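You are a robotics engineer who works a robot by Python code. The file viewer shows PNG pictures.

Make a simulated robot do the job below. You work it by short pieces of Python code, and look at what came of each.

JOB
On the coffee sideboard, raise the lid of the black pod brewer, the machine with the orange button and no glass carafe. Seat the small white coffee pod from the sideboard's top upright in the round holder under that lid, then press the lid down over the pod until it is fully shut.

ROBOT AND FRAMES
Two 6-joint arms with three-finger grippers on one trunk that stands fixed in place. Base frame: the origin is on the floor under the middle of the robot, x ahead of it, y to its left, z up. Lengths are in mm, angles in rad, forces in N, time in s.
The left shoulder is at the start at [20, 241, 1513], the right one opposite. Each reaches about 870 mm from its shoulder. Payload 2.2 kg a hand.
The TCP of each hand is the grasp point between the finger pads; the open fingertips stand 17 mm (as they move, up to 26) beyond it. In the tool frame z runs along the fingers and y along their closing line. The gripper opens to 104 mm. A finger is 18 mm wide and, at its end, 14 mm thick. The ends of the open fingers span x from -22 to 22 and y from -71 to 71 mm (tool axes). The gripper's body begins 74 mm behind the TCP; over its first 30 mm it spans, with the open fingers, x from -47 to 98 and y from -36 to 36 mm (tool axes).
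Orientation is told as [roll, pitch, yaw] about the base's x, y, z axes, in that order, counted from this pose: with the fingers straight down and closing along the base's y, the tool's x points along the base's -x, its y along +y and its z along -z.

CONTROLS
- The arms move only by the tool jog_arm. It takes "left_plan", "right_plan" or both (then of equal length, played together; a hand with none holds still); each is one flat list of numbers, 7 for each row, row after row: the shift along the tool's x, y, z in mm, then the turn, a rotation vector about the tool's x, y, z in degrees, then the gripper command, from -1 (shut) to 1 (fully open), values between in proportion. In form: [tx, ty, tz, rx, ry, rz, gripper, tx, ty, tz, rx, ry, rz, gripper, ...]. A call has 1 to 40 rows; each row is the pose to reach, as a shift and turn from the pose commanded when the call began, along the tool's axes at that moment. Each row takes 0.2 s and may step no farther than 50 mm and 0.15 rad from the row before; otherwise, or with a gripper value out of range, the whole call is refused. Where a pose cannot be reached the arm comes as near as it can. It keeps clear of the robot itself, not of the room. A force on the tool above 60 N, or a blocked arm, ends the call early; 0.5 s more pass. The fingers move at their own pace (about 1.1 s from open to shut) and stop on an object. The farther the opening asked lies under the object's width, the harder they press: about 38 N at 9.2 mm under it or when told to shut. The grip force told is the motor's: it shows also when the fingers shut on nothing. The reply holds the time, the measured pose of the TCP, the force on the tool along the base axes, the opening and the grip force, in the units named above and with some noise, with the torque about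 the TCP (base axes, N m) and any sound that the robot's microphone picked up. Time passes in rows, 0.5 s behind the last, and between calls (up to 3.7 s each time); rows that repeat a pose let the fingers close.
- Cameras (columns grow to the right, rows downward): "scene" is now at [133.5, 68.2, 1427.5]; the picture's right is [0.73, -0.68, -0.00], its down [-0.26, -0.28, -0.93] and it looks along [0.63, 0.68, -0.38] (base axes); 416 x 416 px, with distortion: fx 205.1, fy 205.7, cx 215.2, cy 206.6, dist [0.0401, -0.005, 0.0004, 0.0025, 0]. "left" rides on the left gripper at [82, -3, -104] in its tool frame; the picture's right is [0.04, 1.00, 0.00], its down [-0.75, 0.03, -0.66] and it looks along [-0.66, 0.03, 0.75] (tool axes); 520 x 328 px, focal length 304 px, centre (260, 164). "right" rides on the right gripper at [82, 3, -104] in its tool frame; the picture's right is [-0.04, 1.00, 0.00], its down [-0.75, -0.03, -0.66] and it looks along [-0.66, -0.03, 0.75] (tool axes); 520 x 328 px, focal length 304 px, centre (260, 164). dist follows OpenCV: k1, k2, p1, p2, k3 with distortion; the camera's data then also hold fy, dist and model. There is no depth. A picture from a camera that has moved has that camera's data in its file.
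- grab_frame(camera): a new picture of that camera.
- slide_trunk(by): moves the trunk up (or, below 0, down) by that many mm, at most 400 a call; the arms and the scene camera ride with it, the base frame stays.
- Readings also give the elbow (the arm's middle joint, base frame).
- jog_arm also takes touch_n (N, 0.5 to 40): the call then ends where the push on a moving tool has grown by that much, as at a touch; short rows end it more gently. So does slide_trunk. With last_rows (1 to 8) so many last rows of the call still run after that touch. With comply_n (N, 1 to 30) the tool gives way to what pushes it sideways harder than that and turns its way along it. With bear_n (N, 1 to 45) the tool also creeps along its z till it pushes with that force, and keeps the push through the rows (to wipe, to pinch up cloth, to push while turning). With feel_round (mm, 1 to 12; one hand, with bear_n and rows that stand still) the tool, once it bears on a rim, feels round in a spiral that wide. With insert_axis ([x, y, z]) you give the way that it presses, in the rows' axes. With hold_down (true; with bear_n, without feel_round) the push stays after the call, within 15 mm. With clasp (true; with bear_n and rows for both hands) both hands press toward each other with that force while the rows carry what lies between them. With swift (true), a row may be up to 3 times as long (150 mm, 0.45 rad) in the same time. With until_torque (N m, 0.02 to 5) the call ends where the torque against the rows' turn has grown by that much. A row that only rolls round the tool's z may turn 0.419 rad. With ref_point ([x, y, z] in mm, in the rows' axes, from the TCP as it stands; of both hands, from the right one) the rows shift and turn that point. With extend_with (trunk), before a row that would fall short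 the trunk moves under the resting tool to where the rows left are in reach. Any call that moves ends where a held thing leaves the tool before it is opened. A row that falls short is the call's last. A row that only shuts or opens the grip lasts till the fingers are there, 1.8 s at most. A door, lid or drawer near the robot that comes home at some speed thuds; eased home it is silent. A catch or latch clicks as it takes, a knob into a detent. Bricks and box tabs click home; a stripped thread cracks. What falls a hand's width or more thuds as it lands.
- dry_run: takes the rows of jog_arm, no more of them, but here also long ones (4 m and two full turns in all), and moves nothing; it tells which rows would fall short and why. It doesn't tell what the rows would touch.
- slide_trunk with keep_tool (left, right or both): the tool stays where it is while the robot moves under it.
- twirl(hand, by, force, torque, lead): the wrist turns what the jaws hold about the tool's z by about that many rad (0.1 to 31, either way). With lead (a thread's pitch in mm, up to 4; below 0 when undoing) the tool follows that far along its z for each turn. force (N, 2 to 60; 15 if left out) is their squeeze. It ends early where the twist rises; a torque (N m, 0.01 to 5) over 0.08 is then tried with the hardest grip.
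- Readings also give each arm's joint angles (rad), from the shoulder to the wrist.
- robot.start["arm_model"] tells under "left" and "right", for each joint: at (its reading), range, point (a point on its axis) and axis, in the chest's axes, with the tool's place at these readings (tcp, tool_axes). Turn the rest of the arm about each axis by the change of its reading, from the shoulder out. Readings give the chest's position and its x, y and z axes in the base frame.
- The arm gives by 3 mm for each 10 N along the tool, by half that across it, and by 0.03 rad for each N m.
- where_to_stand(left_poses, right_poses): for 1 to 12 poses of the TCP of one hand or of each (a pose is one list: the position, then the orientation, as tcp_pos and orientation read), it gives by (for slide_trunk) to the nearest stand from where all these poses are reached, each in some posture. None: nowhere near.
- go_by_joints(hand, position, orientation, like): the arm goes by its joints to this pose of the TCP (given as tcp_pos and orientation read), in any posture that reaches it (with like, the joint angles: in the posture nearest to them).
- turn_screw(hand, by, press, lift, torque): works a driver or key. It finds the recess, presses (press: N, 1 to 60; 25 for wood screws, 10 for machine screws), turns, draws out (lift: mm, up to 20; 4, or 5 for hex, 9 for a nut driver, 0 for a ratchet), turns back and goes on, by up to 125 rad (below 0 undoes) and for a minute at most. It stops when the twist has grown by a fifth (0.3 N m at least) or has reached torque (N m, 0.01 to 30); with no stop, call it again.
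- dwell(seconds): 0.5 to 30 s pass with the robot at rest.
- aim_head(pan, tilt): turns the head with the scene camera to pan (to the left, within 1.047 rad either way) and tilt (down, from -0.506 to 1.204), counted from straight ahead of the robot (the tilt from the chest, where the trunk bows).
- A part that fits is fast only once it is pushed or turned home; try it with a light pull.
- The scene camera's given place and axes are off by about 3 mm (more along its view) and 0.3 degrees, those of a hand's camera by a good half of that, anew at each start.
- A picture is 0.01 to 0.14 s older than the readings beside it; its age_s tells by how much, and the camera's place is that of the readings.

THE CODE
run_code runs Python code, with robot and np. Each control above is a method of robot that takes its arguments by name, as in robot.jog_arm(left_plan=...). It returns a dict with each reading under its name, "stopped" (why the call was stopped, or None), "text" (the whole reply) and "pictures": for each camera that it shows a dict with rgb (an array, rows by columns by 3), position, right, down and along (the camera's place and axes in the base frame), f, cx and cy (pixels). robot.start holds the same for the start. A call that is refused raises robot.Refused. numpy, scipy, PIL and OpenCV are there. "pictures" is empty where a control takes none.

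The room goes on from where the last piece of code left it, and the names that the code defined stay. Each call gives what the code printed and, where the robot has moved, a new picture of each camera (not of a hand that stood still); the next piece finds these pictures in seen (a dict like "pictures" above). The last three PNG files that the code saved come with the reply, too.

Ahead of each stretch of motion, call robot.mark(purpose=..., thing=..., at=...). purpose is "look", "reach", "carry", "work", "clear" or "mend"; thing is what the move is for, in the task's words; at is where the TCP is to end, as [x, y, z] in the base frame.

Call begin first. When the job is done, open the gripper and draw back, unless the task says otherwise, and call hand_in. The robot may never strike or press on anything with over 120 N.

Request:
begin()

```text
The code runs in /workdir/runs/start0.
clock: 0.0
left_tcp_pos: [314.9, 379.6, 1483.2]
left_orientation: [0.003, -0.003, 0.003]
left_force: [-0.5, -0.2, -0.1]
left_moment: [0.0, -0.02, -0.05]
left_opening: 104.1
left_grasp_force: 0.0
left_joint angles: [0.127, 2.375, 0.0, 2.133, 2.344, -1.292, 0.396]
left_elbow: [19.9, 479.1, 1763.5]
right_tcp_pos: [515.1, -240.9, 1116.5]
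right_orientation: [0.0, 0.001, 0.001]
right_force: [0.0, 0.4, 0.4]
right_moment: [-0.01, -0.03, 0.01]
right_opening: 103.8
right_grasp_force: 0.0
right_joint angles: [0.506, 0.0, 0.0, 1.484, 0.0, -1.99, 0.0]
right_elbow: [213.9, -242.0, 1228.5]
trunk travel left (down, up): [-705.0, 36.0]
chest position: [2.4, 0.1, 1512.9]
chest axes: [[1.0, 0.0, -0.0006], [0.0, 1.0, -0.0001], [0.0006, 0.0001, 1.0]]
head pan, tilt: [0.824, 0.384]
at 0 s; pictures: scene, right, left
```

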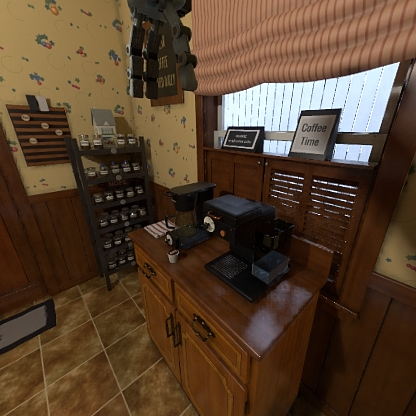

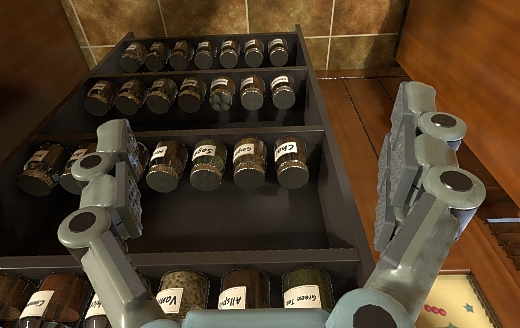

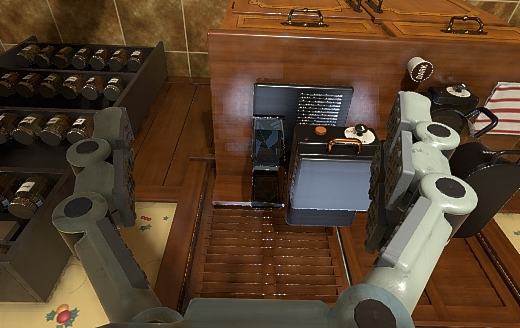

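```python
from PIL import Image
import json
s=robot.start
print(s.keys())
for k,p in s['pictures'].items():
    print(k,{a:(b if a!='rgb' else b.shape) for a,b in p.items()})
print(s['arm_model'])
def save(p,name,box=None,sc=3):
    im=Image.fromarray(p['rgb'].astype(np.uint8))
    if box: im=im.crop(box)
    im=im.resize((int(im.width*sc),int(im.height*sc)),Image.LANCZOS); im.save(name)
save(s['pictures']['scene'],'a.png',(130,160,330,330),5)
save(s['pictures']['left'],'b.png',(220,30,500,250),4)
```

```text
dict_keys(['stopped', 'text', 'clock', 'left_tcp_pos', 'left_orientation', 'left_force', 'left_moment', 'left_opening', 'left_grasp_force', 'left_joint angles', 'left_elbow', 'right_tcp_pos', 'right_orientation', 'right_force', 'right_moment', 'right_opening', 'right_grasp_force', 'right_joint angles', 'right_elbow', 'trunk travel left (down, up)', 'chest position', 'chest axes', 'head pan, tilt', 'pictures', 'arm_model'])
scene {'position': array([ 133.5,   68.2, 1427.5]), 'right': array([ 7.337e-01, -6.795e-01, -1.000e-04]), 'down': array([-0.2554, -0.2755, -0.9268]), 'along': array([ 0.6297,  0.68  , -0.3757]), 'f': 205.1, 'cx': 215.2, 'cy': 206.6, 'fy': 205.7, 'dist': array([ 0.0401, -0.005 ,  0.0004,  0.0025,  0.    ]), 'model': 'radial', 'age_s': 0.082, 'rgb': (416, 416, 3)}
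right {'position': array([ 433.6, -237.3, 1220.3]), 'right': array([4.050e-02, 9.992e-01, 6.000e-04]), 'down': array([ 0.754 , -0.0309,  0.6562]), 'along': array([ 0.6557, -0.0261, -0.7546]), 'f': 303.7, 'cx': 260.0, 'cy': 164.0, 'age_s': 0.092, 'rgb': (328, 520, 3)}
left {'position': array([ 233.7,  377.4, 1586.4]), 'right': array([-0.0431,  0.999 , -0.0019]), 'down': array([0.753 , 0.0337, 0.6572]), 'along': array([ 0.6567,  0.0269, -0.7537]), 'f': 303.7, 'cx': 260.0, 'cy': 164.0, 'age_s': 0.091, 'rgb': (328, 520, 3)}
{'left': {'at': [0.12671, 2.37539, 0.0, 2.13244, 2.3445, -1.29137, 0.39532], 'range': [[-1.15192, 2.96706], [-0.40143, 2.56563], [0.0, 0.0], [0.03491, 2.51327], [-2.86234, 2.86234], [-2.00713, 2.00713], [-3.00197, 3.00197]], 'point': [[19.5, 170.0, 0.3], [19.5, 241.0, 0.3], [10.1, 312.4, 73.9], [18.4, 479.0, 249.5], [122.1, 459.4, 242.2], [313.5, 379.8, 183.3], [313.6, 379.8, 128.3]], 'axis': [[0.0, -1.0, -0.0001], [0.9919, 0.0, 0.1268], [0.0, 0.0, 0.0], [0.0879, 0.7206, -0.6877], [-0.8882, 0.3693, 0.2734], [-0.384, -0.9233, -0.0004], [-0.0024, 0.0006, 1.0]], 'slides': [False, False, False, False, False, False, False], 'tcp': [314.0, 379.7, -28.9], 'tool_axes': [[-1.0, -0.0013, -0.0024], [-0.0013, 1.0, -0.0006], [0.0024, -0.0006, -1.0]]}, 'right': {'at': [0.50667, 0.0, 0.0, 1.4837, 0.0, -1.9902, 0.0], 'range': [[-1.15192, 2.96706], [-0.40143, 2.56563], [0.0, 0.0], [0.03491, 2.51327], [-2.86234, 2.86234], [-2.00713, 2.00713], [-3.00197, 3.00197]], 'point': [[19.5, -170.4, 0.2], [19.5, -241.4, 0.2], [69.5, -241.4, -89.8], [212.8, -241.3, -285.0], [317.7, -241.4, -271.5], [514.4, -241.4, -183.6], [514.5, -241.4, -238.6]], 'axis': [[0.0, -1.0, -0.0001], [-0.8742, 0.0001, -0.4856], [0.0, 0.0, 0.0], [0.0, -1.0, -0.0001], [0.9131, -0.0001, 0.4077], [0.0, -1.0, -0.0001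], [0.0007, 0.0001, -1.0]], 'slides': [False, False, False, False, False, False, False], 'tcp': [514.6, -241.3, -395.8], 'tool_axes': [[-1.0, 0.0, -0.0007], [0.0, 1.0, 0.0001], [0.0007, 0.0001, -1.0]]}}
at 0 s; pictures: a.png, b.png
```

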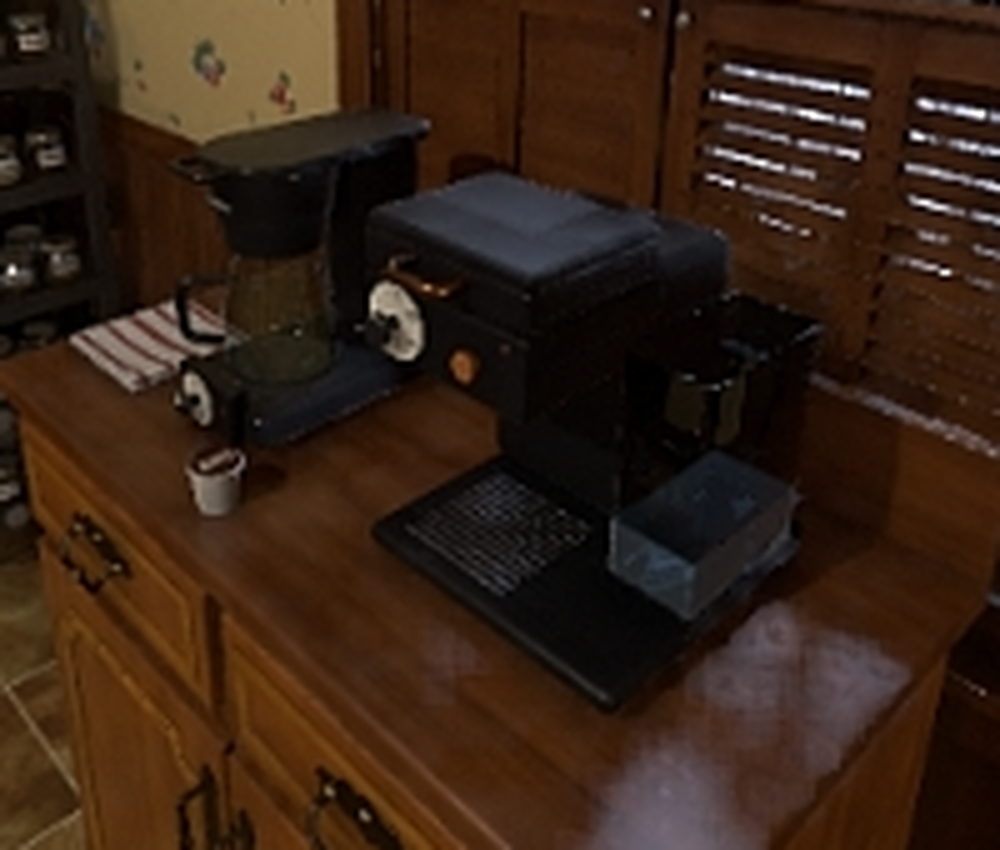

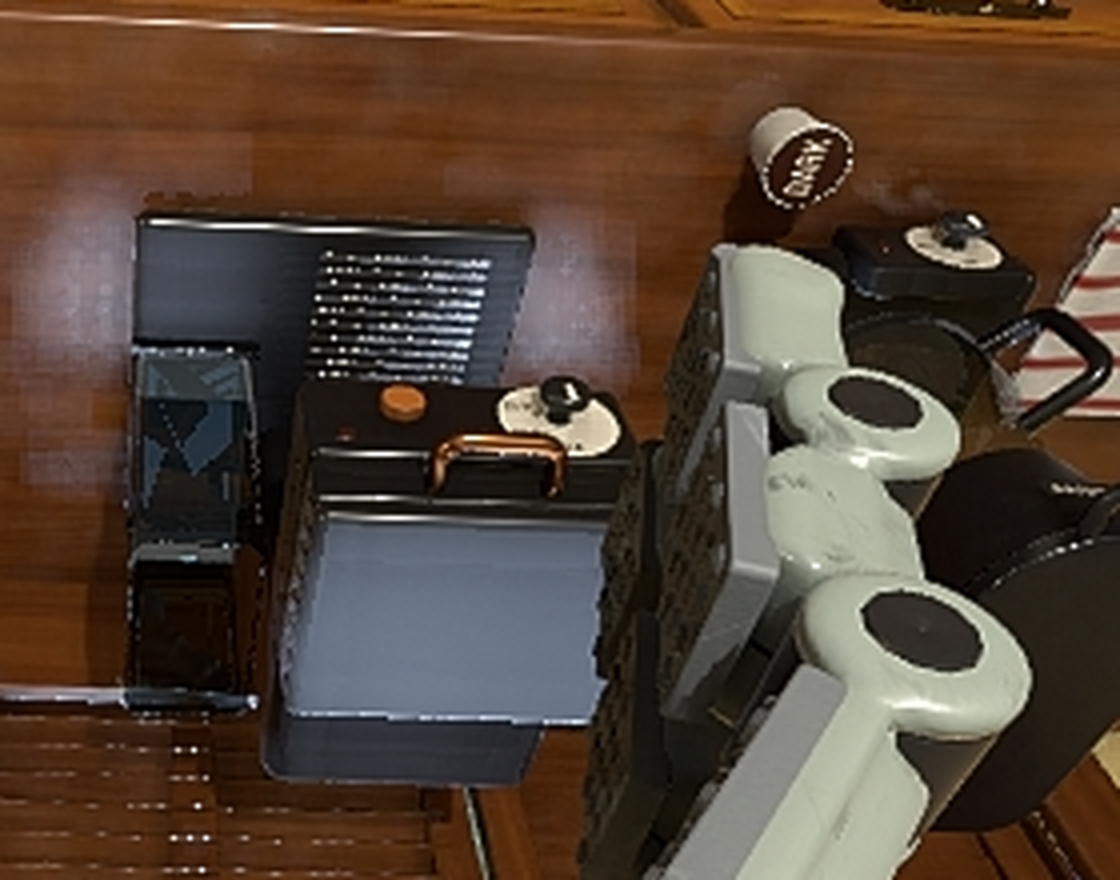

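```python
import cv2
from scipy.spatial.transform import Rotation as Rot
def ray(p,u,v):
    if 'dist' in p:
        K=np.array([[p['f'],0,p['cx']],[0,p['fy'],p['cy']],[0,0,1]])
        x,y=cv2.undistortPoints(np.array([[[u,v]]],float),K,np.array(p['dist']))[0,0]
    else:
        x,y=(u-p['cx'])/p['f'],(v-p['cy'])/p['f']
    d=np.array(p['right'])*x+np.array(p['down'])*y+np.array(p['along'])
    return np.array(p['position']),d/np.linalg.norm(d)
def proj(p,P):
    P=np.atleast_2d(P)-np.array(p['position'])
    c=np.stack([P@p['right'],P@p['down'],P@p['along']],1)
    if 'dist' in p:
        K=np.array([[p['f'],0,p['cx']],[0,p['fy'],p['cy']],[0,0,1]])
        return cv2.projectPoints(c,np.zeros(3),np.zeros(3),K,np.array(p['dist']))[0][:,0]
    return np.stack([c[:,0]/c[:,2]*p['f']+p['cx'],c[:,1]/c[:,2]*p['f']+p['cy']],1)
def tri(*obs):
    A=np.zeros((3,3));b=np.zeros(3);rs=[]
    for p,u,v in obs:
        o,d=ray(p,u,v);M=np.eye(3)-np.outer(d,d);A+=M;b+=M@o;rs.append((o,M))
    P=np.linalg.solve(A,b)
    return P.round(1),[round(float(np.linalg.norm(M@(P-o))),1) for o,M in rs]
def onz(p,u,v,z):
    o,d=ray(p,u,v);return (o+d*(z-o[2])/d[2]).round(1)
def avg(cam,n=8):
    ps=[robot.grab_frame(camera=cam)['pictures'][cam] for i in range(n)]
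    p=dict(ps[-1]);p['rgb']=np.mean([q['rgb'] for q in ps],0)
    for k in ['position','right','down','along']: p[k]=np.mean([q[k] for q in ps],0)
    return p
def save(p,name,box=None,sc=3,gam=1.0,pts=None):
    a=(255*(np.clip(p['rgb'],0,255)/255.)**gam).astype(np.uint8)
    im=Image.fromarray(a)
    if box: im=im.crop(box)
    else: box=(0,0,im.width,im.height)
    im=im.resize((int(im.width*sc),int(im.height*sc)),Image.BICUBIC)
    a=np.array(im)
    st=10 if sc>=4 else 20
    for u in range((box[0]//st+1)*st,box[2],st):
        x=int((u-box[0]+.5)*sc);cv2.line(a,(x,0),(x,8),(0,255,0),1);cv2.putText(a,str(u),(x-12,20),0,.35,(0,255,0))
    for v in range((box[1]//st+1)*st,box[3],st):
        y=int((v-box[1]+.5)*sc);cv2.line(a,(0,y),(8,y),(0,255,0),1);cv2.putText(a,str(v),(10,y+4),0,.35,(0,255,0))
    if pts is not None:
        for u,v in proj(p,np.array(pts,float)):
            cv2.circle(a,(int((u-box[0]+.5)*sc),int((v-box[1]+.5)*sc)),2,(0,255,255),-1)
    Image.fromarray(a).save(name)
S0=avg('scene');L0=avg('left')
save(S0,'a.png',(160,180,300,310),8,.6)
save(L0,'b.png',(270,50,450,240),6,.6)
```

```text
at 0 s; pictures: a.png, b.png
```

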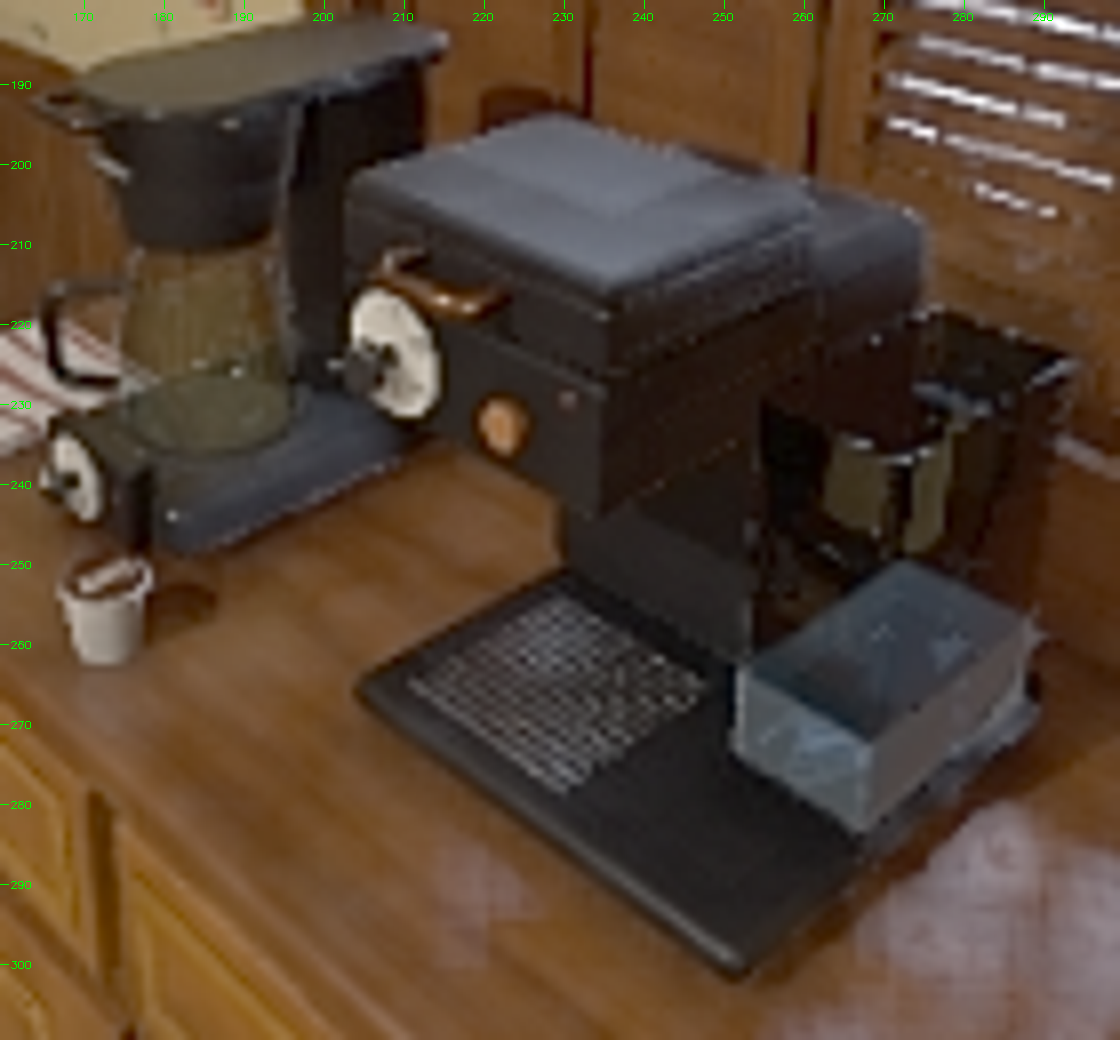

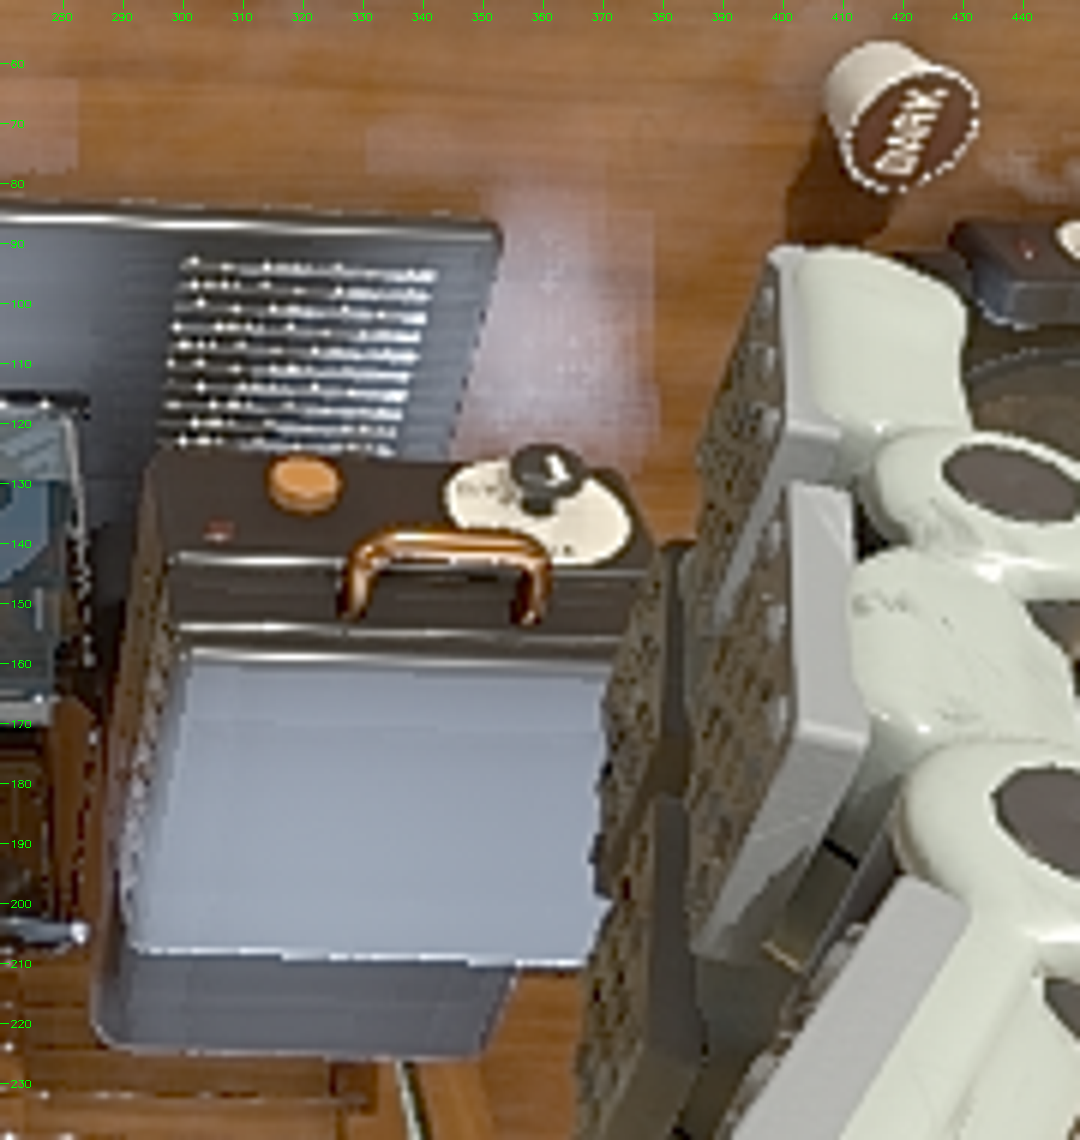

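```python
def s_(x,y): return (S0,160+x/8-.5,180+y/8-.5)
def l_(x,y): return (L0,270+x/6-.5,50+y/6-.5)
F={'button':((500,426),(305,480)),'led':((568,399),(218,531)),'podtop':((107,578),(911,129)),
'handle root R':((497,297),(352,612)),'handle root L':((415,256),(528,618)),
'handle cornR':((468,307),(372,548)),'handle cornL':((385,268),(535,552)),
'dial':((395,352),(540,510)),
'base FL':((358,688),(500,232)),
'lid top FR':((612,288),(188,658)),'lid top BR':((808,200),(132,948)),
'lid seam FR':((606,385),(168,560)),'head bottom FR':((598,520),(158,450)),
'body top BR':((918,215),(100,1045)),
'lid mid FR':((608,318),(175,628))}
for k,(a,b) in F.items(): print(k,tri(s_(*a),l_(*b)))
print('base FR',tri(s_(738,968),(L0,220+138/4-.5,30+218/4-.5)))
save(S0,'a.png',(100,150,360,400),4,.6)
save(L0,'b.png',None,2.2,.6)
```

```text
button (array([ 580.7,  514.9, 1073.5]), [1.0, 1.0])
led (array([ 588.1,  483.1, 1096.2]), [0.0, 0.0])
podtop (array([528.5, 777.8, 887.1]), [0.2, 0.2])
handle root R (array([ 589.6,  524.1, 1130.7]), [3.1, 3.1])
handle root L (array([ 590.9,  580.4, 1130.8]), [1.8, 1.8])
handle cornR (array([ 568. ,  524.2, 1130.8]), [0.6, 0.6])
handle cornL (array([ 565. ,  574. , 1133.7]), [0.3, 0.3])
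dial (array([ 589.5,  596.4, 1075.7]), [0.3, 0.3])
base FL (array([593.6, 634. , 859.4]), [0.7, 0.7])
lid top FR (array([ 598.4,  469.6, 1149.2]), [0.6, 0.6])
lid top BR (array([ 729.2,  466.7, 1154.2]), [1.8, 1.8])
lid seam FR (array([ 591.9,  465.8, 1108.1]), [0.1, 0.1])
head bottom FR (array([ 593.1,  468.5, 1041.7]), [0.1, 0.1])
body top BR (array([ 828. ,  467.6, 1120. ]), [2.5, 2.5])
lid mid FR (array([ 594.1,  466.3, 1138.7]), [1.5, 1.5])
base FR (array([589.9, 376.5, 865.4]), [1.1, 1.1])
at 0 s; pictures: a.png, b.png
```

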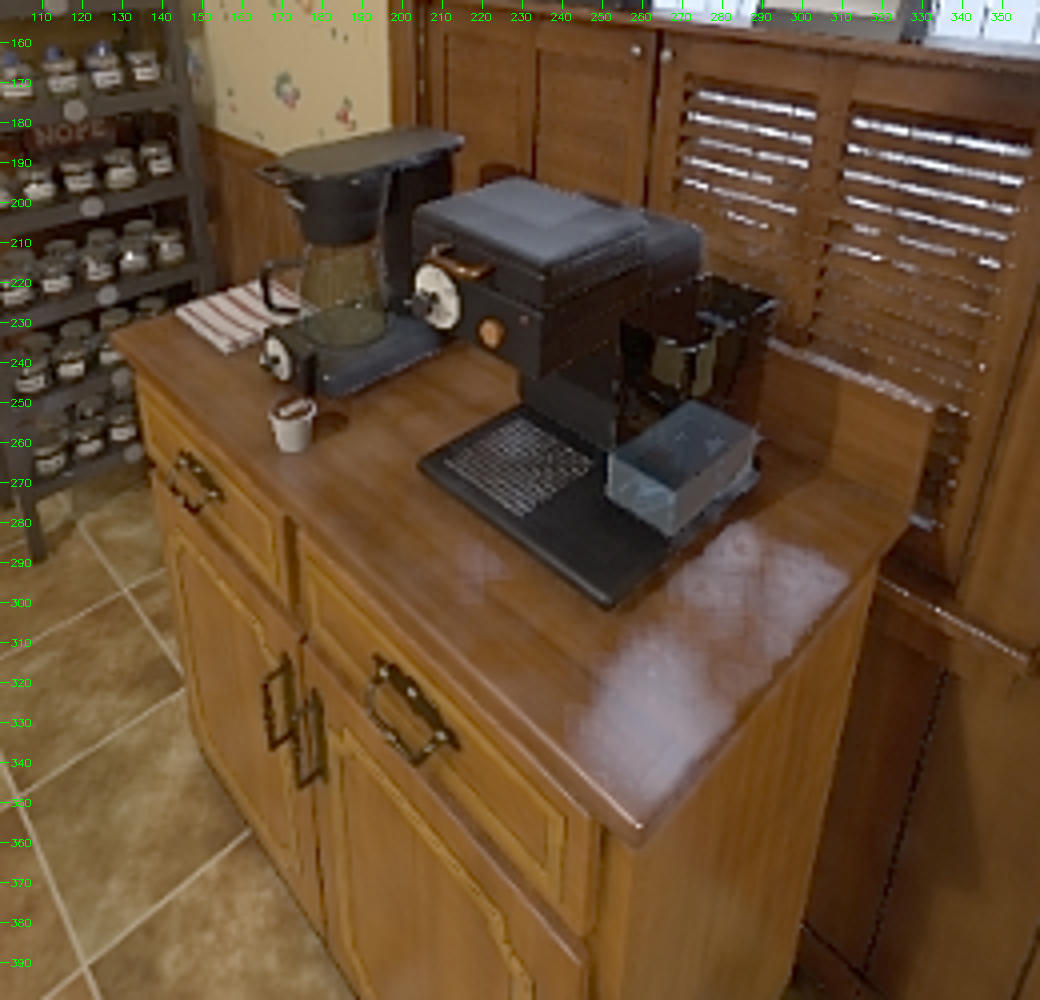

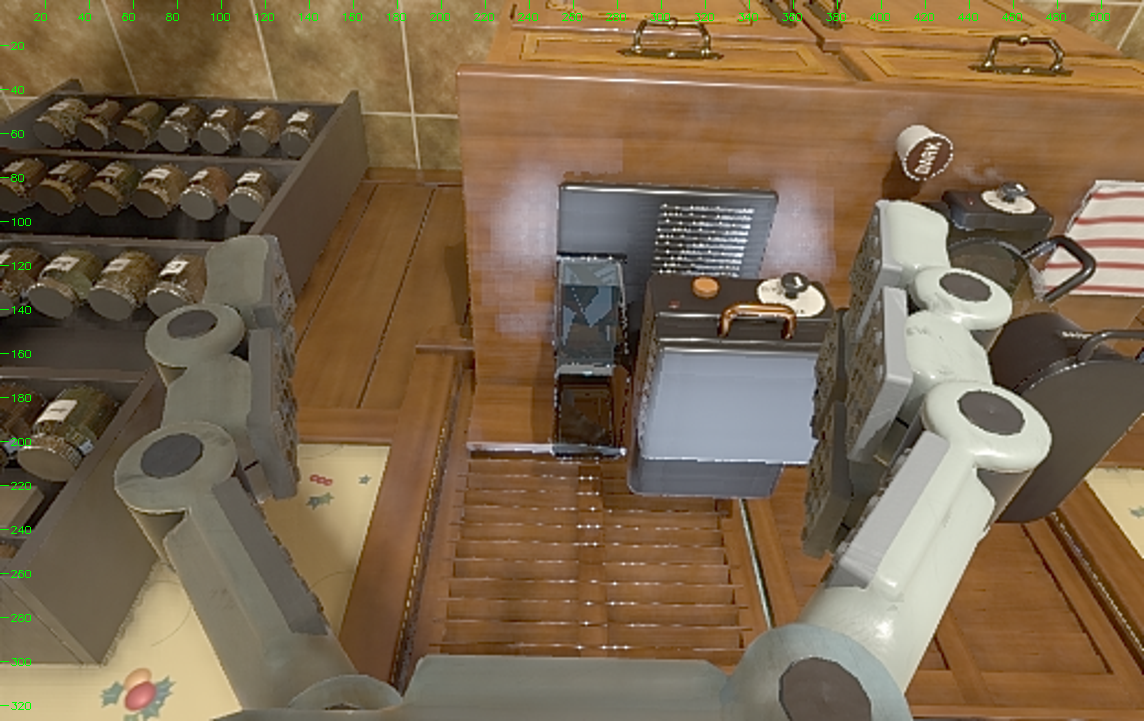

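```python
from scipy.optimize import least_squares
AM=s['arm_model']['left']
R0=np.diag([-1.,1,-1])
def o2R(o): return Rot.from_euler('xyz',o).as_matrix()@R0
def R2o(R): return Rot.from_matrix(R@R0.T).as_euler('xyz')
def fk(q,chest=(np.array(s['chest position']),np.eye(3)),pts=False):
    R=np.eye(3);t=np.zeros(3);P=[]
    for i in range(7):
        a=np.array(AM['axis'][i]);p=np.array(AM['point'][i])
        P.append(chest[0]+chest[1]@(R@p+t))
        if np.linalg.norm(a)<.5: continue
        Ri=Rot.from_rotvec(a/np.linalg.norm(a)*(q[i]-AM['at'][i])).as_matrix()
        t=t+R@(p-Ri@p);R=R@Ri
    T=chest[0]+chest[1]@(R@np.array(AM['tcp'])+t);RR=chest[1]@R@np.array(AM['tool_axes']).T
    return (T,RR,P) if pts else (T,RR)
rng=np.array(AM['range']);idx=[0,1,3,4,5,6]
def ik(P,R,q0,chest=(np.array(s['chest position']),np.eye(3))):
    def f(x):
        q=np.zeros(7);q[idx]=x;T,RR=fk(q,chest)
        return np.r_[T-P,200*Rot.from_matrix(RR@R.T).as_rotvec()]
    r=least_squares(f,np.clip(np.array(q0)[idx],rng[idx,0]+1e-3,rng[idx,1]-1e-3),bounds=(rng[idx,0],rng[idx,1]),max_nfev=60)
    q=np.zeros(7);q[idx]=r.x;return q,np.linalg.norm(r.fun)
def allik(P,R,dz=0,n=16):
    ch=(np.array(s['chest position'])+[0,0,dz],np.eye(3));out=[]
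    g=np.random.default_rng(0)
    for i in range(n):
        q,e=ik(np.array(P,float),R,g.uniform(rng[:,0],rng[:,1]),ch)
        if e<1 and not any(np.abs(q-o).max()<.05 for o in out): out.append(q)
    return [o.round(2).tolist() for o in out]
def Rt(yaw,down,roll):
    # fingers point at yaw, 'down' deg below level; roll 0: camera beneath, 90: camera to the left, 180: camera on top
    B=np.array([[0,0,1],[0,1,0],[-1,0,0.]])
    return Rot.from_euler('ZYX',[yaw,down,roll],degrees=True).as_matrix()@B
print(Rt(0,0,90).round(2))
for nm,P,R in [('handle',[550,550,1131],Rt(0,0,90)),('handle y15',[550,550,1131],Rt(15,0,90)),('open',[770,550,1280],Rt(15,20,90)),
  ('pod under',[528,778,875],Rt(40,45,0)),('pod top',[528,778,875],Rt(40,45,180)),('hold under',[660,550,1125],Rt(20,45,0)),('hold top',[660,550,1125],Rt(20,45,180))]:
    for dz in (0,-150,-300): print(nm,dz,allik(P,R,dz,10))
    print(robot.where_to_stand(left_poses=[list(P)+list(R2o(R))])['text'])
# finger profile
cam={'position':np.array([82,-3,-104.]),'f':303.7,'cx':260,'cy':164}
Rl=o2R(s['left_orientation'])
for k in ['right','down','along']: cam[k]=Rl.T@L0[k]
def onx(u,v,x):
    o,d=ray(cam,u,v);return (o+d*(x-o[0])/d[0]).round(1)
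save(s['pictures']['left'],'a.png',(30,80,200,328),4,.6)
```

```text
[[ 0.  0.  1.]
 [ 1.  0.  0.]
 [-0.  1.  0.]]
handle 0 [[0.01, 0.67, 0.0, 1.17, -0.02, 0.39, -0.87]]
handle -150 [[-0.16, 1.04, 0.0, 1.62, -1.78, -0.14, 1.25], [-0.16, 1.04, 0.0, 1.62, 1.36, 0.14, -1.9]]
handle -300 []
by: -100.0
handle y15 0 [[-0.01, 0.59, 0.0, 1.31, -2.08, -0.26, 1.13], [-0.01, 0.59, 0.0, 1.31, 1.07, 0.26, -2.01]]
handle y15 -150 [[-0.12, 0.92, 0.0, 1.74, -0.69, -0.4, 0.03]]
handle y15 -300 []
by: -100.0
open 0 [[0.87, 0.45, 0.0, 0.79, 0.4, -0.49, -1.69], [0.87, 0.45, 0.0, 0.79, -2.74, 0.49, 1.45]]
open -150 [[1.03, 0.49, 0.0, 0.97, 0.33, -0.82, -1.62], [1.03, 0.49, 0.0, 0.97, -2.82, 0.82, 1.52]]
open -300 [[1.37, 0.46, 0.0, 0.84, 0.25, -1.01, -1.69]]
by: -100.0
pod under 0 []
pod under -150 []
pod under -300 [[0.47, 0.91, 0.0, 0.92, -2.55, 0.83, -2.87], [0.47, 0.91, 0.0, 0.92, 0.59, -0.83, 0.27]]
by: -500.0
pod top 0 []
pod top -150 []
pod top -300 [[0.47, 0.91, 0.0, 0.92, -2.55, 0.83, 0.27], [0.47, 0.91, 0.0, 0.92, 0.59, -0.83, -2.87]]
by: -500.0
hold under 0 [[0.59, 0.5, 0.0, 1.0, 0.33, -0.86, 0.12]]
hold under -150 [[0.7, 0.59, 0.0, 1.28, -2.78, 1.24, -2.98], [0.7, 0.59, 0.0, 1.28, 0.36, -1.24, 0.16], [-1.05, 2.55, 0.0, 1.28, 1.2, -0.08, 1.62], [-1.05, 2.55, 0.0, 1.28, -1.94, 0.08, -1.52]]
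hold under -300 [[0.98, 0.6, 0.0, 1.3, 0.34, -1.53, 0.1]]
by: -300.0
hold top 0 [[0.59, 0.5, 0.0, 1.0, -2.81, 0.86, 0.12]]
hold top -150 [[0.7, 0.59, 0.0, 1.28, -2.78, 1.24, 0.16], [0.7, 0.59, 0.0, 1.28, 0.36, -1.24, -2.98], [-1.05, 2.55, 0.0, 1.28, 1.2, -0.08, -1.52]]
hold top -300 [[0.98, 0.6, 0.0, 1.3, -2.8, 1.53, 0.1], [-0.74, 2.55, 0.0, 1.3, -0.9, 0.32, 0.51]]
by: -300.0
at 0 s; pictures: scene, a.png
```

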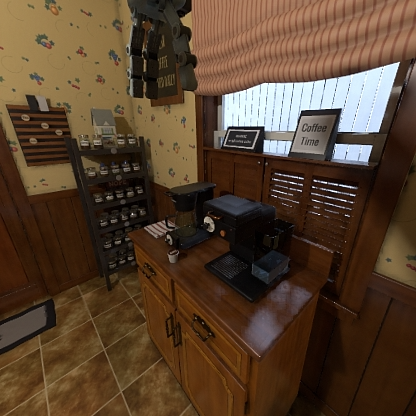

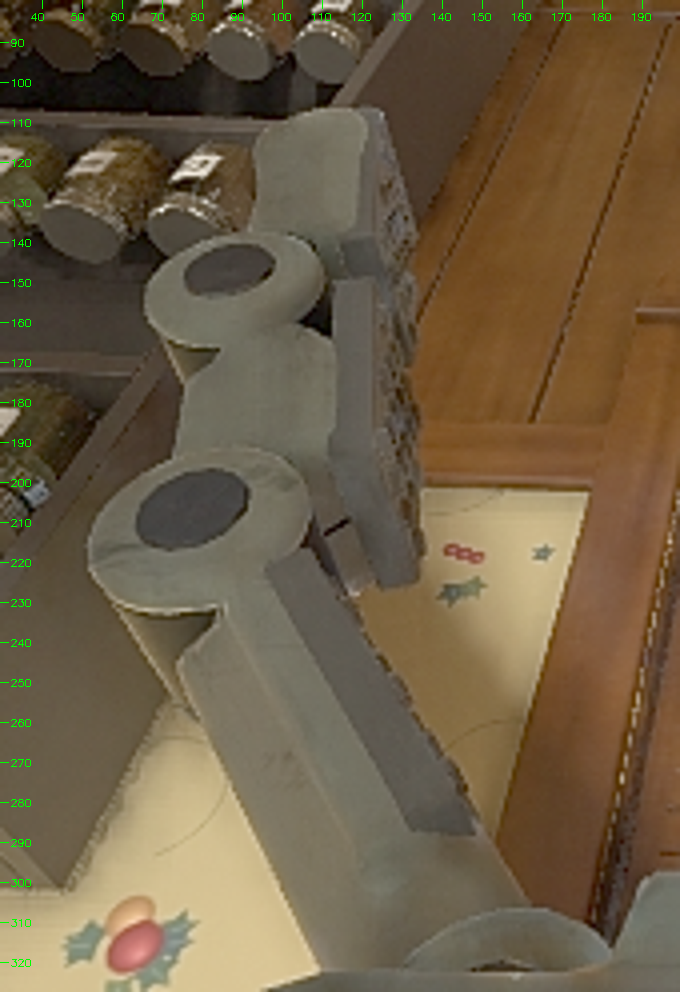

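```python
for nm,(u,v) in {'tip in':(125,107),'tip out':(100,110),'d out':(93,120),'j1 c':(86.5,146.5),'j1 out':(66,154),'j2 c':(77.5,206),'j2 out':(52,217),'pad1 end':(121,139),'pad2 st':(121,149),'pad2 end':(122,190),'prox in':(108,216),'prox in2':(148,287),'prox out':(86,232),'prox out2':(122,298)}.items():
    print(nm,onx(u,v,9))
Rr0=avg('right',4)
save(Rr0,'a.png',None,2.2,.6)
print('rack foot',onz(Rr0,298,27,0),onz(L0,161,42,0))
print('table corner',tri((S0,259,357),(L0,208.5,31)))
print(onz(L0,208.5,31,845),onz(L0,500,42,845))
print('pod bottom',tri(s_(104,650),l_(875,88)))
```

```text
tip in [  9.  -61.8  16.6]
tip out [  9.  -71.7  13.3]
d out [  9.  -71.4   5.1]
j1 c [  9.  -66.3 -12.9]
j1 out [  9.  -71.7 -17.7]
j2 c [  9.  -56.4 -42.3]
j2 out [  9.  -61.8 -46.7]
pad1 end [  9.  -55.3  -7.5]
pad2 st [  9.  -53.1 -13.7]
pad2 end [  9.  -45.4 -34.9]
prox in [  9.  -45.8 -45.8]
prox in2 [  9.  -27.9 -67.4]
prox out [  9.  -49.8 -51.7]
prox out2 [  9.  -33.2 -70.3]
rack foot [ 806.  -106.2    0. ] [ 808.1 -109.7    0. ]
table corner (array([475.4, 263.6, 834.5]), [0.4, 0.4])
[471.7 265.4 845. ] [466.6 961.4 845. ]
pod bottom (array([530.9, 787. , 833.2]), [3.2, 3.2])
at 0 s; pictures: a.png
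```

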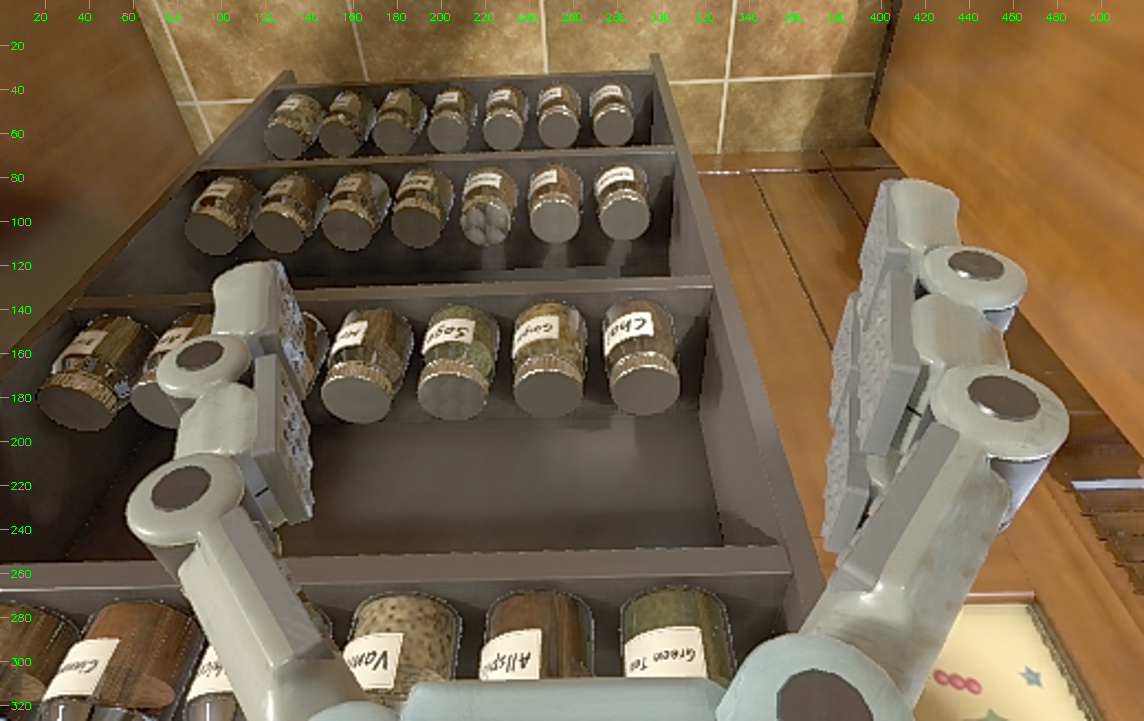

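```python
H=np.array([738,550,1118.]);B0=np.array([565,550,1131.])
def bar(a,H=None,B=None):
    H=globals()['H'] if H is None else H;B=B0 if B is None else B
    return H+Rot.from_euler('y',a,degrees=True).apply(B-H)
for dz in (-100,-200,-300):
    ch=(np.array(s['chest position'])+[0,0,dz],np.eye(3))
    q=np.array([0,1,0,1.5,1,-.5,-1.5])
    print('dz',dz)
    for a,back in [(0,90),(0,15),(30,15),(60,15),(90,15),(110,15)]:
        R=Rt(0,20+a*.1,90);P=bar(a)-R[:,2]*back
        q,e=ik(P,R,q,ch);T,RR,PP=fk(q,ch,True)
        print(a,P.round(),q.round(2),round(e,1),PP[3].round())
```

```text
dz -100
0 [ 480.  550. 1162.] [-0.64  1.57  0.    1.8   2.2   0.42 -2.24] 30.2 [  46.  584. 1395.]
0 [ 551.  550. 1136.] [-1.01  2.07  0.    1.64  2.14  0.69 -1.66] 0.0 [ 178.  542. 1476.]
30 [ 581.  550. 1222.] [-0.7   2.02  0.    1.67  2.26  0.35 -1.83] 0.0 [ 141.  550. 1509.]
60 [ 649.  550. 1281.] [-0.77  2.3   0.    1.44  1.91  0.25 -1.17] 0.0 [ 203.  497. 1556.]
90 [ 738.  550. 1298.] [-1.05  2.55  0.    0.96  1.13  0.33 -0.06] 0.0 [ 284.  434. 1527.]
110 [ 797.  550. 1284.] [-1.15  2.57  0.    0.83  1.17  0.39 -0.04] 45.7 [ 297.  428. 1503.]
dz -200
0 [ 480.  550. 1162.] [-0.26  1.57  0.    1.92  0.28 -0.5  -0.26] 72.9 [  51.  584. 1305.]
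0 [ 551.  550. 1136.] [-0.31  1.57  0.    1.78  0.21 -0.21 -0.2 ] 1.1 [  51.  584. 1304.]
30 [ 581.  550. 1222.] [-0.32  1.9   0.    1.72  0.59 -0.15 -0.26] 0.0 [  85.  566. 1409.]
60 [ 649.  550. 1281.] [-0.55  2.31  0.    1.43  0.78  0.1  -0.04] 0.0 [ 169.  495. 1494.]
90 [ 738.  550. 1298.] [-0.9   2.56  0.    0.91  0.59  0.39  0.47] 0.0 [ 265.  430. 1468.]
110 [ 797.  550. 1284.] [-1.1   2.57  0.    0.65  0.84  0.54  0.33] 43.7 [ 292.  428. 1417.]
dz -300
0 [ 480.  550. 1162.] [ 0.21  1.57  0.    1.86  1.19 -0.85 -1.09] 73.3 [  52.  584. 1220.]
0 [ 551.  550. 1136.] [ 0.    1.57  0.    1.79  1.06 -0.44 -1.02] 16.0 [  52.  584. 1213.]
30 [ 581.  550. 1222.] [-0.13  1.99  0.    1.68  1.58 -0.25 -1.14] 0.0 [  70.  555. 1348.]
60 [ 649.  550. 1281.] [-0.41  2.39  0.    1.36  2.86 -0.23 -2.05] 8.5 [ 149.  476. 1431.]
90 [ 738.  550. 1298.] [-0.61  2.57  0.    1.15  2.86 -0.2  -1.87] 50.8 [ 212.  428. 1432.]
110 [ 797.  550. 1284.] [-0.68  2.57  0.    1.13  2.86 -0.1  -1.86] 96.1 [ 227.  428. 1417.]
at 0 s; pictures: none, as the robot has not moved
```

```python
for dz in (0,-100,-200):
  for yaw,d0,d1 in [(0,25,30),(10,20,30),(10,30,35)]:
    ch=(np.array(s['chest position'])+[0,0,dz],np.eye(3))
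    q=np.array([0,.8,0,1.5,1,-.5,-1.5])
    print('dz',dz,yaw,d0,d1)
    for a,back in [(0,90),(0,15),(20,15),(40,15),(60,15),(90,15),(110,15)]:
        R=Rt(yaw,d0+a/110*(d1-d0),90);P=bar(a)-R[:,2]*back
        q[1]=min(q[1],1.2)
        q,e=ik(P,R,q,ch);T,RR,PP=fk(q,ch,True)
        print('  ',a,P.round(),q.round(2),round(e,1),PP[3].round())
```

```text
dz 0 0 25 30
   0 [ 483.  550. 1169.] [-0.41  1.19  0.    1.7   0.16 -0.14 -0.55] 0.0 [  -2.  559. 1383.]
   0 [ 551.  550. 1137.] [-0.01  0.83  0.    1.43  1.13 -0.35 -1.89] 0.0 [  50.  494. 1281.]
   20 [ 566.  550. 1196.] [ 0.04  0.92  0.    1.52  1.   -0.46 -1.66] 0.0 [  60.  513. 1306.]
   40 [ 600.  550. 1246.] [ 0.21  0.89  0.    1.5   0.97 -0.64 -1.67] 0.0 [  97.  508. 1309.]
   60 [ 649.  550. 1281.] [ 0.47  0.77  0.    1.35  0.91 -0.8  -1.79] 0.0 [ 160.  481. 1307.]
   90 [ 738.  550. 1298.] [ 0.88  0.57  0.    0.87  0.8  -0.83 -2.06] 0.0 [ 263.  427. 1352.]
   110 [ 796.  550. 1284.] [ 1.26  0.47  0.    0.18  0.87 -0.58 -2.45] 13.2 [ 323.  396. 1449.]
dz 0 10 20 30
   0 [ 482.  535. 1162.] [-0.37  1.01  0.    1.78 -0.3  -0.35 -0.21] 0.0 [ -16.  531. 1331.]
   0 [ 551.  548. 1136.] [-0.04  0.75  0.    1.49  0.33 -0.28 -1.12] 0.0 [  43.  475. 1261.]
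   20 [ 566.  548. 1195.] [ 0.01  0.84  0.    1.6   0.42 -0.45 -1.11] 0.0 [  54.  497. 1285.]
   40 [ 600.  548. 1245.] [ 0.18  0.83  0.    1.58  0.54 -0.63 -1.26] 0.0 [  94.  494. 1291.]
   60 [ 649.  548. 1281.] [ 0.43  0.72  0.    1.44  0.58 -0.78 -1.46] 0.0 [ 156.  468. 1291.]
   90 [ 738.  548. 1298.] [ 0.82  0.53  0.    0.99  0.52 -0.8  -1.73] 0.0 [ 259.  415. 1333.]
   110 [ 797.  548. 1284.] [ 1.27  0.43  0.    0.18  0.59 -0.48 -2.11] 2.7 [ 329.  383. 1449.]
dz 0 10 30 35
   0 [ 488.  536. 1176.] [-0.33  1.12  0.    1.83  0.24 -0.49 -0.6 ] 0.0 [   3.  550. 1363.]
   0 [ 552.  548. 1138.] [ 0.01  0.79  0.    1.53  0.54 -0.52 -1.28] 0.0 [  56.  484. 1272.]
   20 [ 567.  548. 1197.] [ 0.08  0.86  0.    1.61  0.58 -0.67 -1.24] 0.0 [  70.  502. 1293.]
   40 [ 601.  548. 1247.] [ 0.27  0.83  0.    1.57  0.63 -0.83 -1.35] 0.0 [ 112.  493. 1297.]
   60 [ 650.  548. 1282.] [ 0.51  0.71  0.    1.41  0.6  -0.96 -1.5 ] 0.0 [ 176.  464. 1301.]
   90 [ 739.  548. 1299.] [ 0.89  0.52  0.    0.93  0.48 -0.91 -1.74] 0.0 [ 273.  411. 1350.]
   110 [ 797.  548. 1285.] [ 1.29  0.42  0.    0.18  0.47 -0.57 -2.01] 9.1 [ 331.  382. 1457.]
dz -100 0 25 30
   0 [ 483.  550. 1169.] [-0.54  1.57  0.    1.81 -0.42 -0.3   0.41] 35.6 [  48.  584. 1398.]
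   0 [ 551.  550. 1137.] [-0.07  1.08  0.    1.65  0.93 -0.41 -1.4 ] 0.0 [  42.  544. 1251.]
   20 [ 566.  550. 1196.] [ 0.04  1.15  0.    1.68  0.98 -0.54 -1.37] 0.0 [  58.  555. 1275.]
   40 [ 600.  550. 1246.] [ 0.31  1.02  0.    1.61  0.99 -0.8  -1.53] 0.0 [ 106.  534. 1253.]
   60 [ 649.  550. 1281.] [ 0.61  0.83  0.    1.43  0.89 -1.01 -1.69] 0.0 [ 180.  495. 1242.]
   90 [ 738.  550. 1298.] [ 1.01  0.6   0.    0.96  0.71 -1.03 -1.96] 0.0 [ 279.  434. 1288.]
   110 [ 796.  550. 1284.] [ 1.43  0.48  0.    0.18  0.69 -0.73 -2.31] 3.5 [ 327.  400. 1400.]
dz -100 10 20 30
   0 [ 482.  535. 1162.] [-0.61  1.57  0.    1.97 -0.45 -0.66  0.48] 16.2 [  47.  584. 1396.]
   0 [ 551.  548. 1136.] [-0.08  0.99  0.    1.73  0.31 -0.46 -0.83] 0.0 [  37.  529. 1224.]
   20 [ 566.  548. 1195.] [ 0.02  1.07  0.    1.77  0.49 -0.61 -0.93] 0.0 [  56.  543. 1251.]
   40 [ 600.  548. 1245.] [ 0.28  0.97  0.    1.7   0.64 -0.82 -1.19] 0.0 [ 105.  524. 1235.]
   60 [ 649.  548. 1281.] [ 0.57  0.79  0.    1.53  0.62 -1.   -1.43] 0.0 [ 180.  484. 1226.]
   90 [ 738.  548. 1298.] [ 0.96  0.55  0.    1.07  0.48 -1.   -1.69] 0.0 [ 278.  422. 1270.]
   110 [ 797.  548. 1284.] [ 1.27  0.45  0.    0.5   0.41 -0.78 -1.89] 0.0 [ 326.  389. 1349.]
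dz -100 10 30 35
   0 [ 488.  536. 1176.] [-0.42  1.57  0.    1.97  0.2  -0.61 -0.1 ] 21.3 [  50.  584. 1401.]
   0 [ 552.  548. 1138.] [ 0.01  1.01  0.    1.73  0.59 -0.68 -1.07] 0.0 [  54.  533. 1232.]
   20 [ 567.  548. 1197.] [ 0.14  1.05  0.    1.75  0.69 -0.83 -1.12] 0.0 [  76.  539. 1249.]
   40 [ 601.  548. 1247.] [ 0.4   0.93  0.    1.66  0.71 -1.04 -1.3 ] 0.0 [ 130.  516. 1235.]
   60 [ 650.  548. 1282.] [ 0.68  0.75  0.    1.47  0.62 -1.18 -1.49] 0.0 [ 203.  475. 1237.]
   90 [ 739.  548. 1299.] [ 1.04  0.53  0.    0.99  0.44 -1.11 -1.72] 0.0 [ 292.  416. 1291.]
   110 [ 797.  548. 1285.] [ 1.46  0.43  0.    0.18  0.35 -0.73 -1.95] 1.4 [ 335.  384. 1409.]
dz -200 0 25 30
   0 [ 483.  550. 1169.] [-0.1   1.57  0.    1.87  0.92 -0.6  -0.86] 66.4 [  52.  584. 1310.]
   0 [ 551.  550. 1137.] [-0.18  1.49  0.    1.77  0.88 -0.34 -0.94] 0.0 [  47.  583. 1279.]
   20 [ 566.  550. 1196.] [ 0.13  1.35  0.    1.75  1.11 -0.64 -1.27] 0.0 [  62.  576. 1243.]
   40 [ 600.  550. 1246.] [ 0.54  1.05  0.    1.63  1.02 -1.04 -1.51] 0.0 [ 135.  540. 1183.]
   60 [ 649.  550. 1281.] [ 0.86  0.82  0.    1.41  0.85 -1.23 -1.69] 0.0 [ 219.  492. 1183.]
   90 [ 738.  550. 1298.] [ 1.23  0.58  0.    0.91  0.63 -1.18 -1.95] 0.0 [ 302.  430. 1246.]
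   110 [ 796.  550. 1284.] [ 1.6   0.48  0.    0.18  0.54 -0.84 -2.21] 6.5 [ 326.  399. 1351.]
dz -200 10 20 30
   0 [ 482.  535. 1162.] [-0.28  1.57  0.    2.09  0.12 -0.84 -0.05] 51.1 [  51.  584. 1305.]
   0 [ 551.  548. 1136.] [-0.11  1.33  0.    1.87  0.38 -0.55 -0.55] 0.0 [  43.  574. 1228.]
   20 [ 566.  548. 1195.] [ 0.12  1.28  0.    1.85  0.67 -0.72 -0.87] 0.0 [  64.  570. 1220.]
   40 [ 600.  548. 1245.] [ 0.5   1.01  0.    1.73  0.74 -1.04 -1.24] 0.0 [ 135.  532. 1168.]
   60 [ 649.  548. 1281.] [ 0.81  0.78  0.    1.52  0.62 -1.22 -1.47] 0.0 [ 220.  482. 1167.]
   90 [ 738.  548. 1298.] [ 1.17  0.54  0.    1.03  0.42 -1.17 -1.71] 0.0 [ 305.  418. 1226.]
   110 [ 797.  548. 1284.] [ 1.48  0.44  0.    0.41  0.32 -0.89 -1.88] 0.0 [ 334.  387. 1316.]
dz -200 10 30 35
   0 [ 488.  536. 1176.] [-0.06  1.57  0.    2.02  0.73 -0.88 -0.56] 40.8 [  52.  584. 1311.]
   0 [ 552.  548. 1138.] [ 0.06  1.25  0.    1.84  0.74 -0.79 -0.95] 0.0 [  59.  567. 1208.]
   20 [ 567.  548. 1197.] [ 0.31  1.16  0.    1.8   0.83 -1.02 -1.13] 0.0 [  93.  556. 1192.]
   40 [ 601.  548. 1247.] [ 0.64  0.93  0.    1.67  0.75 -1.28 -1.35] 0.0 [ 169.  517. 1168.]
   60 [ 650.  548. 1282.] [ 0.92  0.73  0.    1.44  0.59 -1.39 -1.54] 0.0 [ 244.  469. 1182.]
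   90 [ 739.  548. 1299.] [ 1.27  0.52  0.    0.92  0.37 -1.25 -1.75] 0.0 [ 316.  410. 1253.]
   110 [ 797.  548. 1285.] [ 1.62  0.43  0.    0.18  0.25 -0.86 -1.9 ] 6.5 [ 333.  383. 1360.]
at 0 s; pictures: none, as the robot has not moved
```

```python
st={'P':np.array(s['left_tcp_pos']),'R':o2R(s['left_orientation']),'g':1.0}
def g_of(mm): return float(np.clip(mm/52.-1,-1,1))
def rows_of(poses,P0=None,R0_=None):
    P0=st['P'] if P0 is None else P0;Rr=st['R'] if R0_ is None else R0_
    out=[]
    for P,R,g in poses:
        out+=list(Rr.T@(np.array(P)-P0))+list(Rot.from_matrix(Rr.T@R).as_rotvec(degrees=True))+[g]
    return [float(x) for x in out]
Rpre=Rt(10,20,90);Ppre=B0-Rpre[:,2]*80
q0=np.array(s['left_joint angles'])
q1,e=ik(Ppre,Rpre,[-0.37,1.01,0,1.78,-0.3,-0.35,-0.21]);print(Ppre,q1.round(2),e)
poses=[]
N=24
for i in range(1,N+1):
    t=i/N;t=t*t*(3-2*t)
    T,RR,PP=fk(q0+(q1-q0)*t,pts=True);poses.append((T,RR,1+(g_of(36)-1)*t))
    if i%2==0: print(T.round(),RR[:,2].round(2),PP[3].round(),PP[5].round())
print(robot.dry_run(left_plan=rows_of(poses))['text'])
```

```text
[ 490.96667373  536.94592711 1158.36161147] [-0.32  0.96  0.    1.74 -0.2  -0.33 -0.35] 3.9213397792258454e-13
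[ 326.  387. 1479.] [ 0.03  0.01 -1.  ] [  24.  486. 1756.] [ 319.  385. 1691.]
[ 353.  407. 1466.] [ 0.13  0.03 -0.99] [  31.  504. 1736.] [ 327.  400. 1677.]
[ 393.  434. 1447.] [ 0.26  0.06 -0.96] [  42.  528. 1704.] [ 337.  423. 1651.]
[ 437.  466. 1422.] [ 0.42  0.08 -0.91] [  51.  552. 1659.] [ 348.  449. 1614.]
[ 478.  498. 1392.] [ 0.57  0.11 -0.81] [  56.  572. 1604.] [ 357.  475. 1565.]
[ 509.  527. 1358.] [ 0.7   0.14 -0.7 ] [  56.  583. 1544.] [ 360.  497. 1506.]
[ 525.  548. 1318.] [ 0.8   0.17 -0.58] [  48.  583. 1483.] [ 356.  513. 1441.]
[ 527.  558. 1274.] [ 0.86  0.18 -0.48] [  35.  574. 1426.] [ 344.  519. 1376.]
[ 518.  558. 1231.] [ 0.89  0.19 -0.41] [  19.  559. 1380.] [ 329.  518. 1318.]
[ 506.  550. 1194.] [ 0.91  0.18 -0.37] [   4.  542. 1346.] [ 312.  512. 1272.]
[ 495.  541. 1168.] [ 0.92  0.17 -0.35] [  -7.  528. 1325.] [ 300.  505. 1242.]
[ 491.  537. 1158.] [ 0.93  0.16 -0.34] [ -11.  523. 1317.] [ 295.  502. 1231.]
left hand would fall short: row 21, 22, 23, 24 (row 21: joint 1 at its end (1 is at the shoulder); short by 3.0 mm and 0.0 rad; another posture of the arm reaches the last pose; with extend_with the robot looks for a place from which the rows are in reach)
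at 0 s; pictures: scene
```

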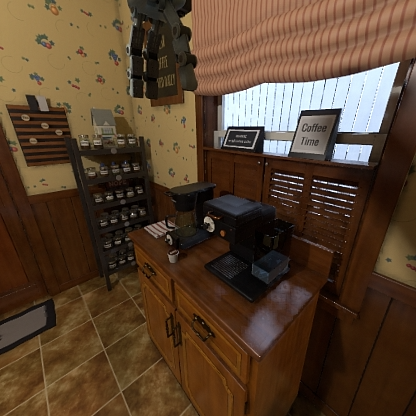

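```python
robot.mark(purpose="reach",thing="handle of the pod brewer's lid",at=[551,548,1136])
r=robot.go_by_joints(hand="left",position=[float(x) for x in Ppre],orientation=[float(x) for x in R2o(Rpre)],like=[float(x) for x in q1])
print(r['text'])
st['P']=Ppre.copy();st['R']=Rpre.copy()
L1=avg('left',6)
save(L1,'a.png',None,2.4,.6,pts=[B0,[565,524,1131],[565,576,1131],[580.7,514.9,1073.5],[588.1,483.1,1096.2]])
```

```text
clock: 3.5
left_tcp_pos: [491.6, 537.7, 1157.1]
left_orientation: [1.221, 0.004, -1.393]
left_force: [-0.5, 0.2, -0.6]
left_moment: [-0.01, -0.03, 0.0]
left_opening: 104.1
left_grasp_force: 0.0
left_joint angles: [-0.309, 0.951, 0.0, 1.74, -0.185, -0.337, -0.386]
left_elbow: [-11.2, 521.4, 1315.8]
right_tcp_pos: [515.5, -240.7, 1116.1]
right_orientation: [0.0, 0.001, 0.001]
right_force: [-0.7, -0.3, -0.8]
right_moment: [0.02, 0.01, -0.03]
right_opening: 103.8
right_grasp_force: 0.1
right_joint angles: [0.508, 0.0, 0.0, 1.482, 0.0, -1.988, 0.0]
right_elbow: [213.9, -242.0, 1228.5]
trunk travel left (down, up): [-705.0, 36.0]
chest position: [2.5, 0.1, 1513.0]
chest axes: [[1.0, 0.0, -0.0006], [0.0, 1.0, -0.0002], [0.0006, 0.0002, 1.0]]
head pan, tilt: [0.824, 0.384]
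at 4 s; pictures: scene, left, a.png
```

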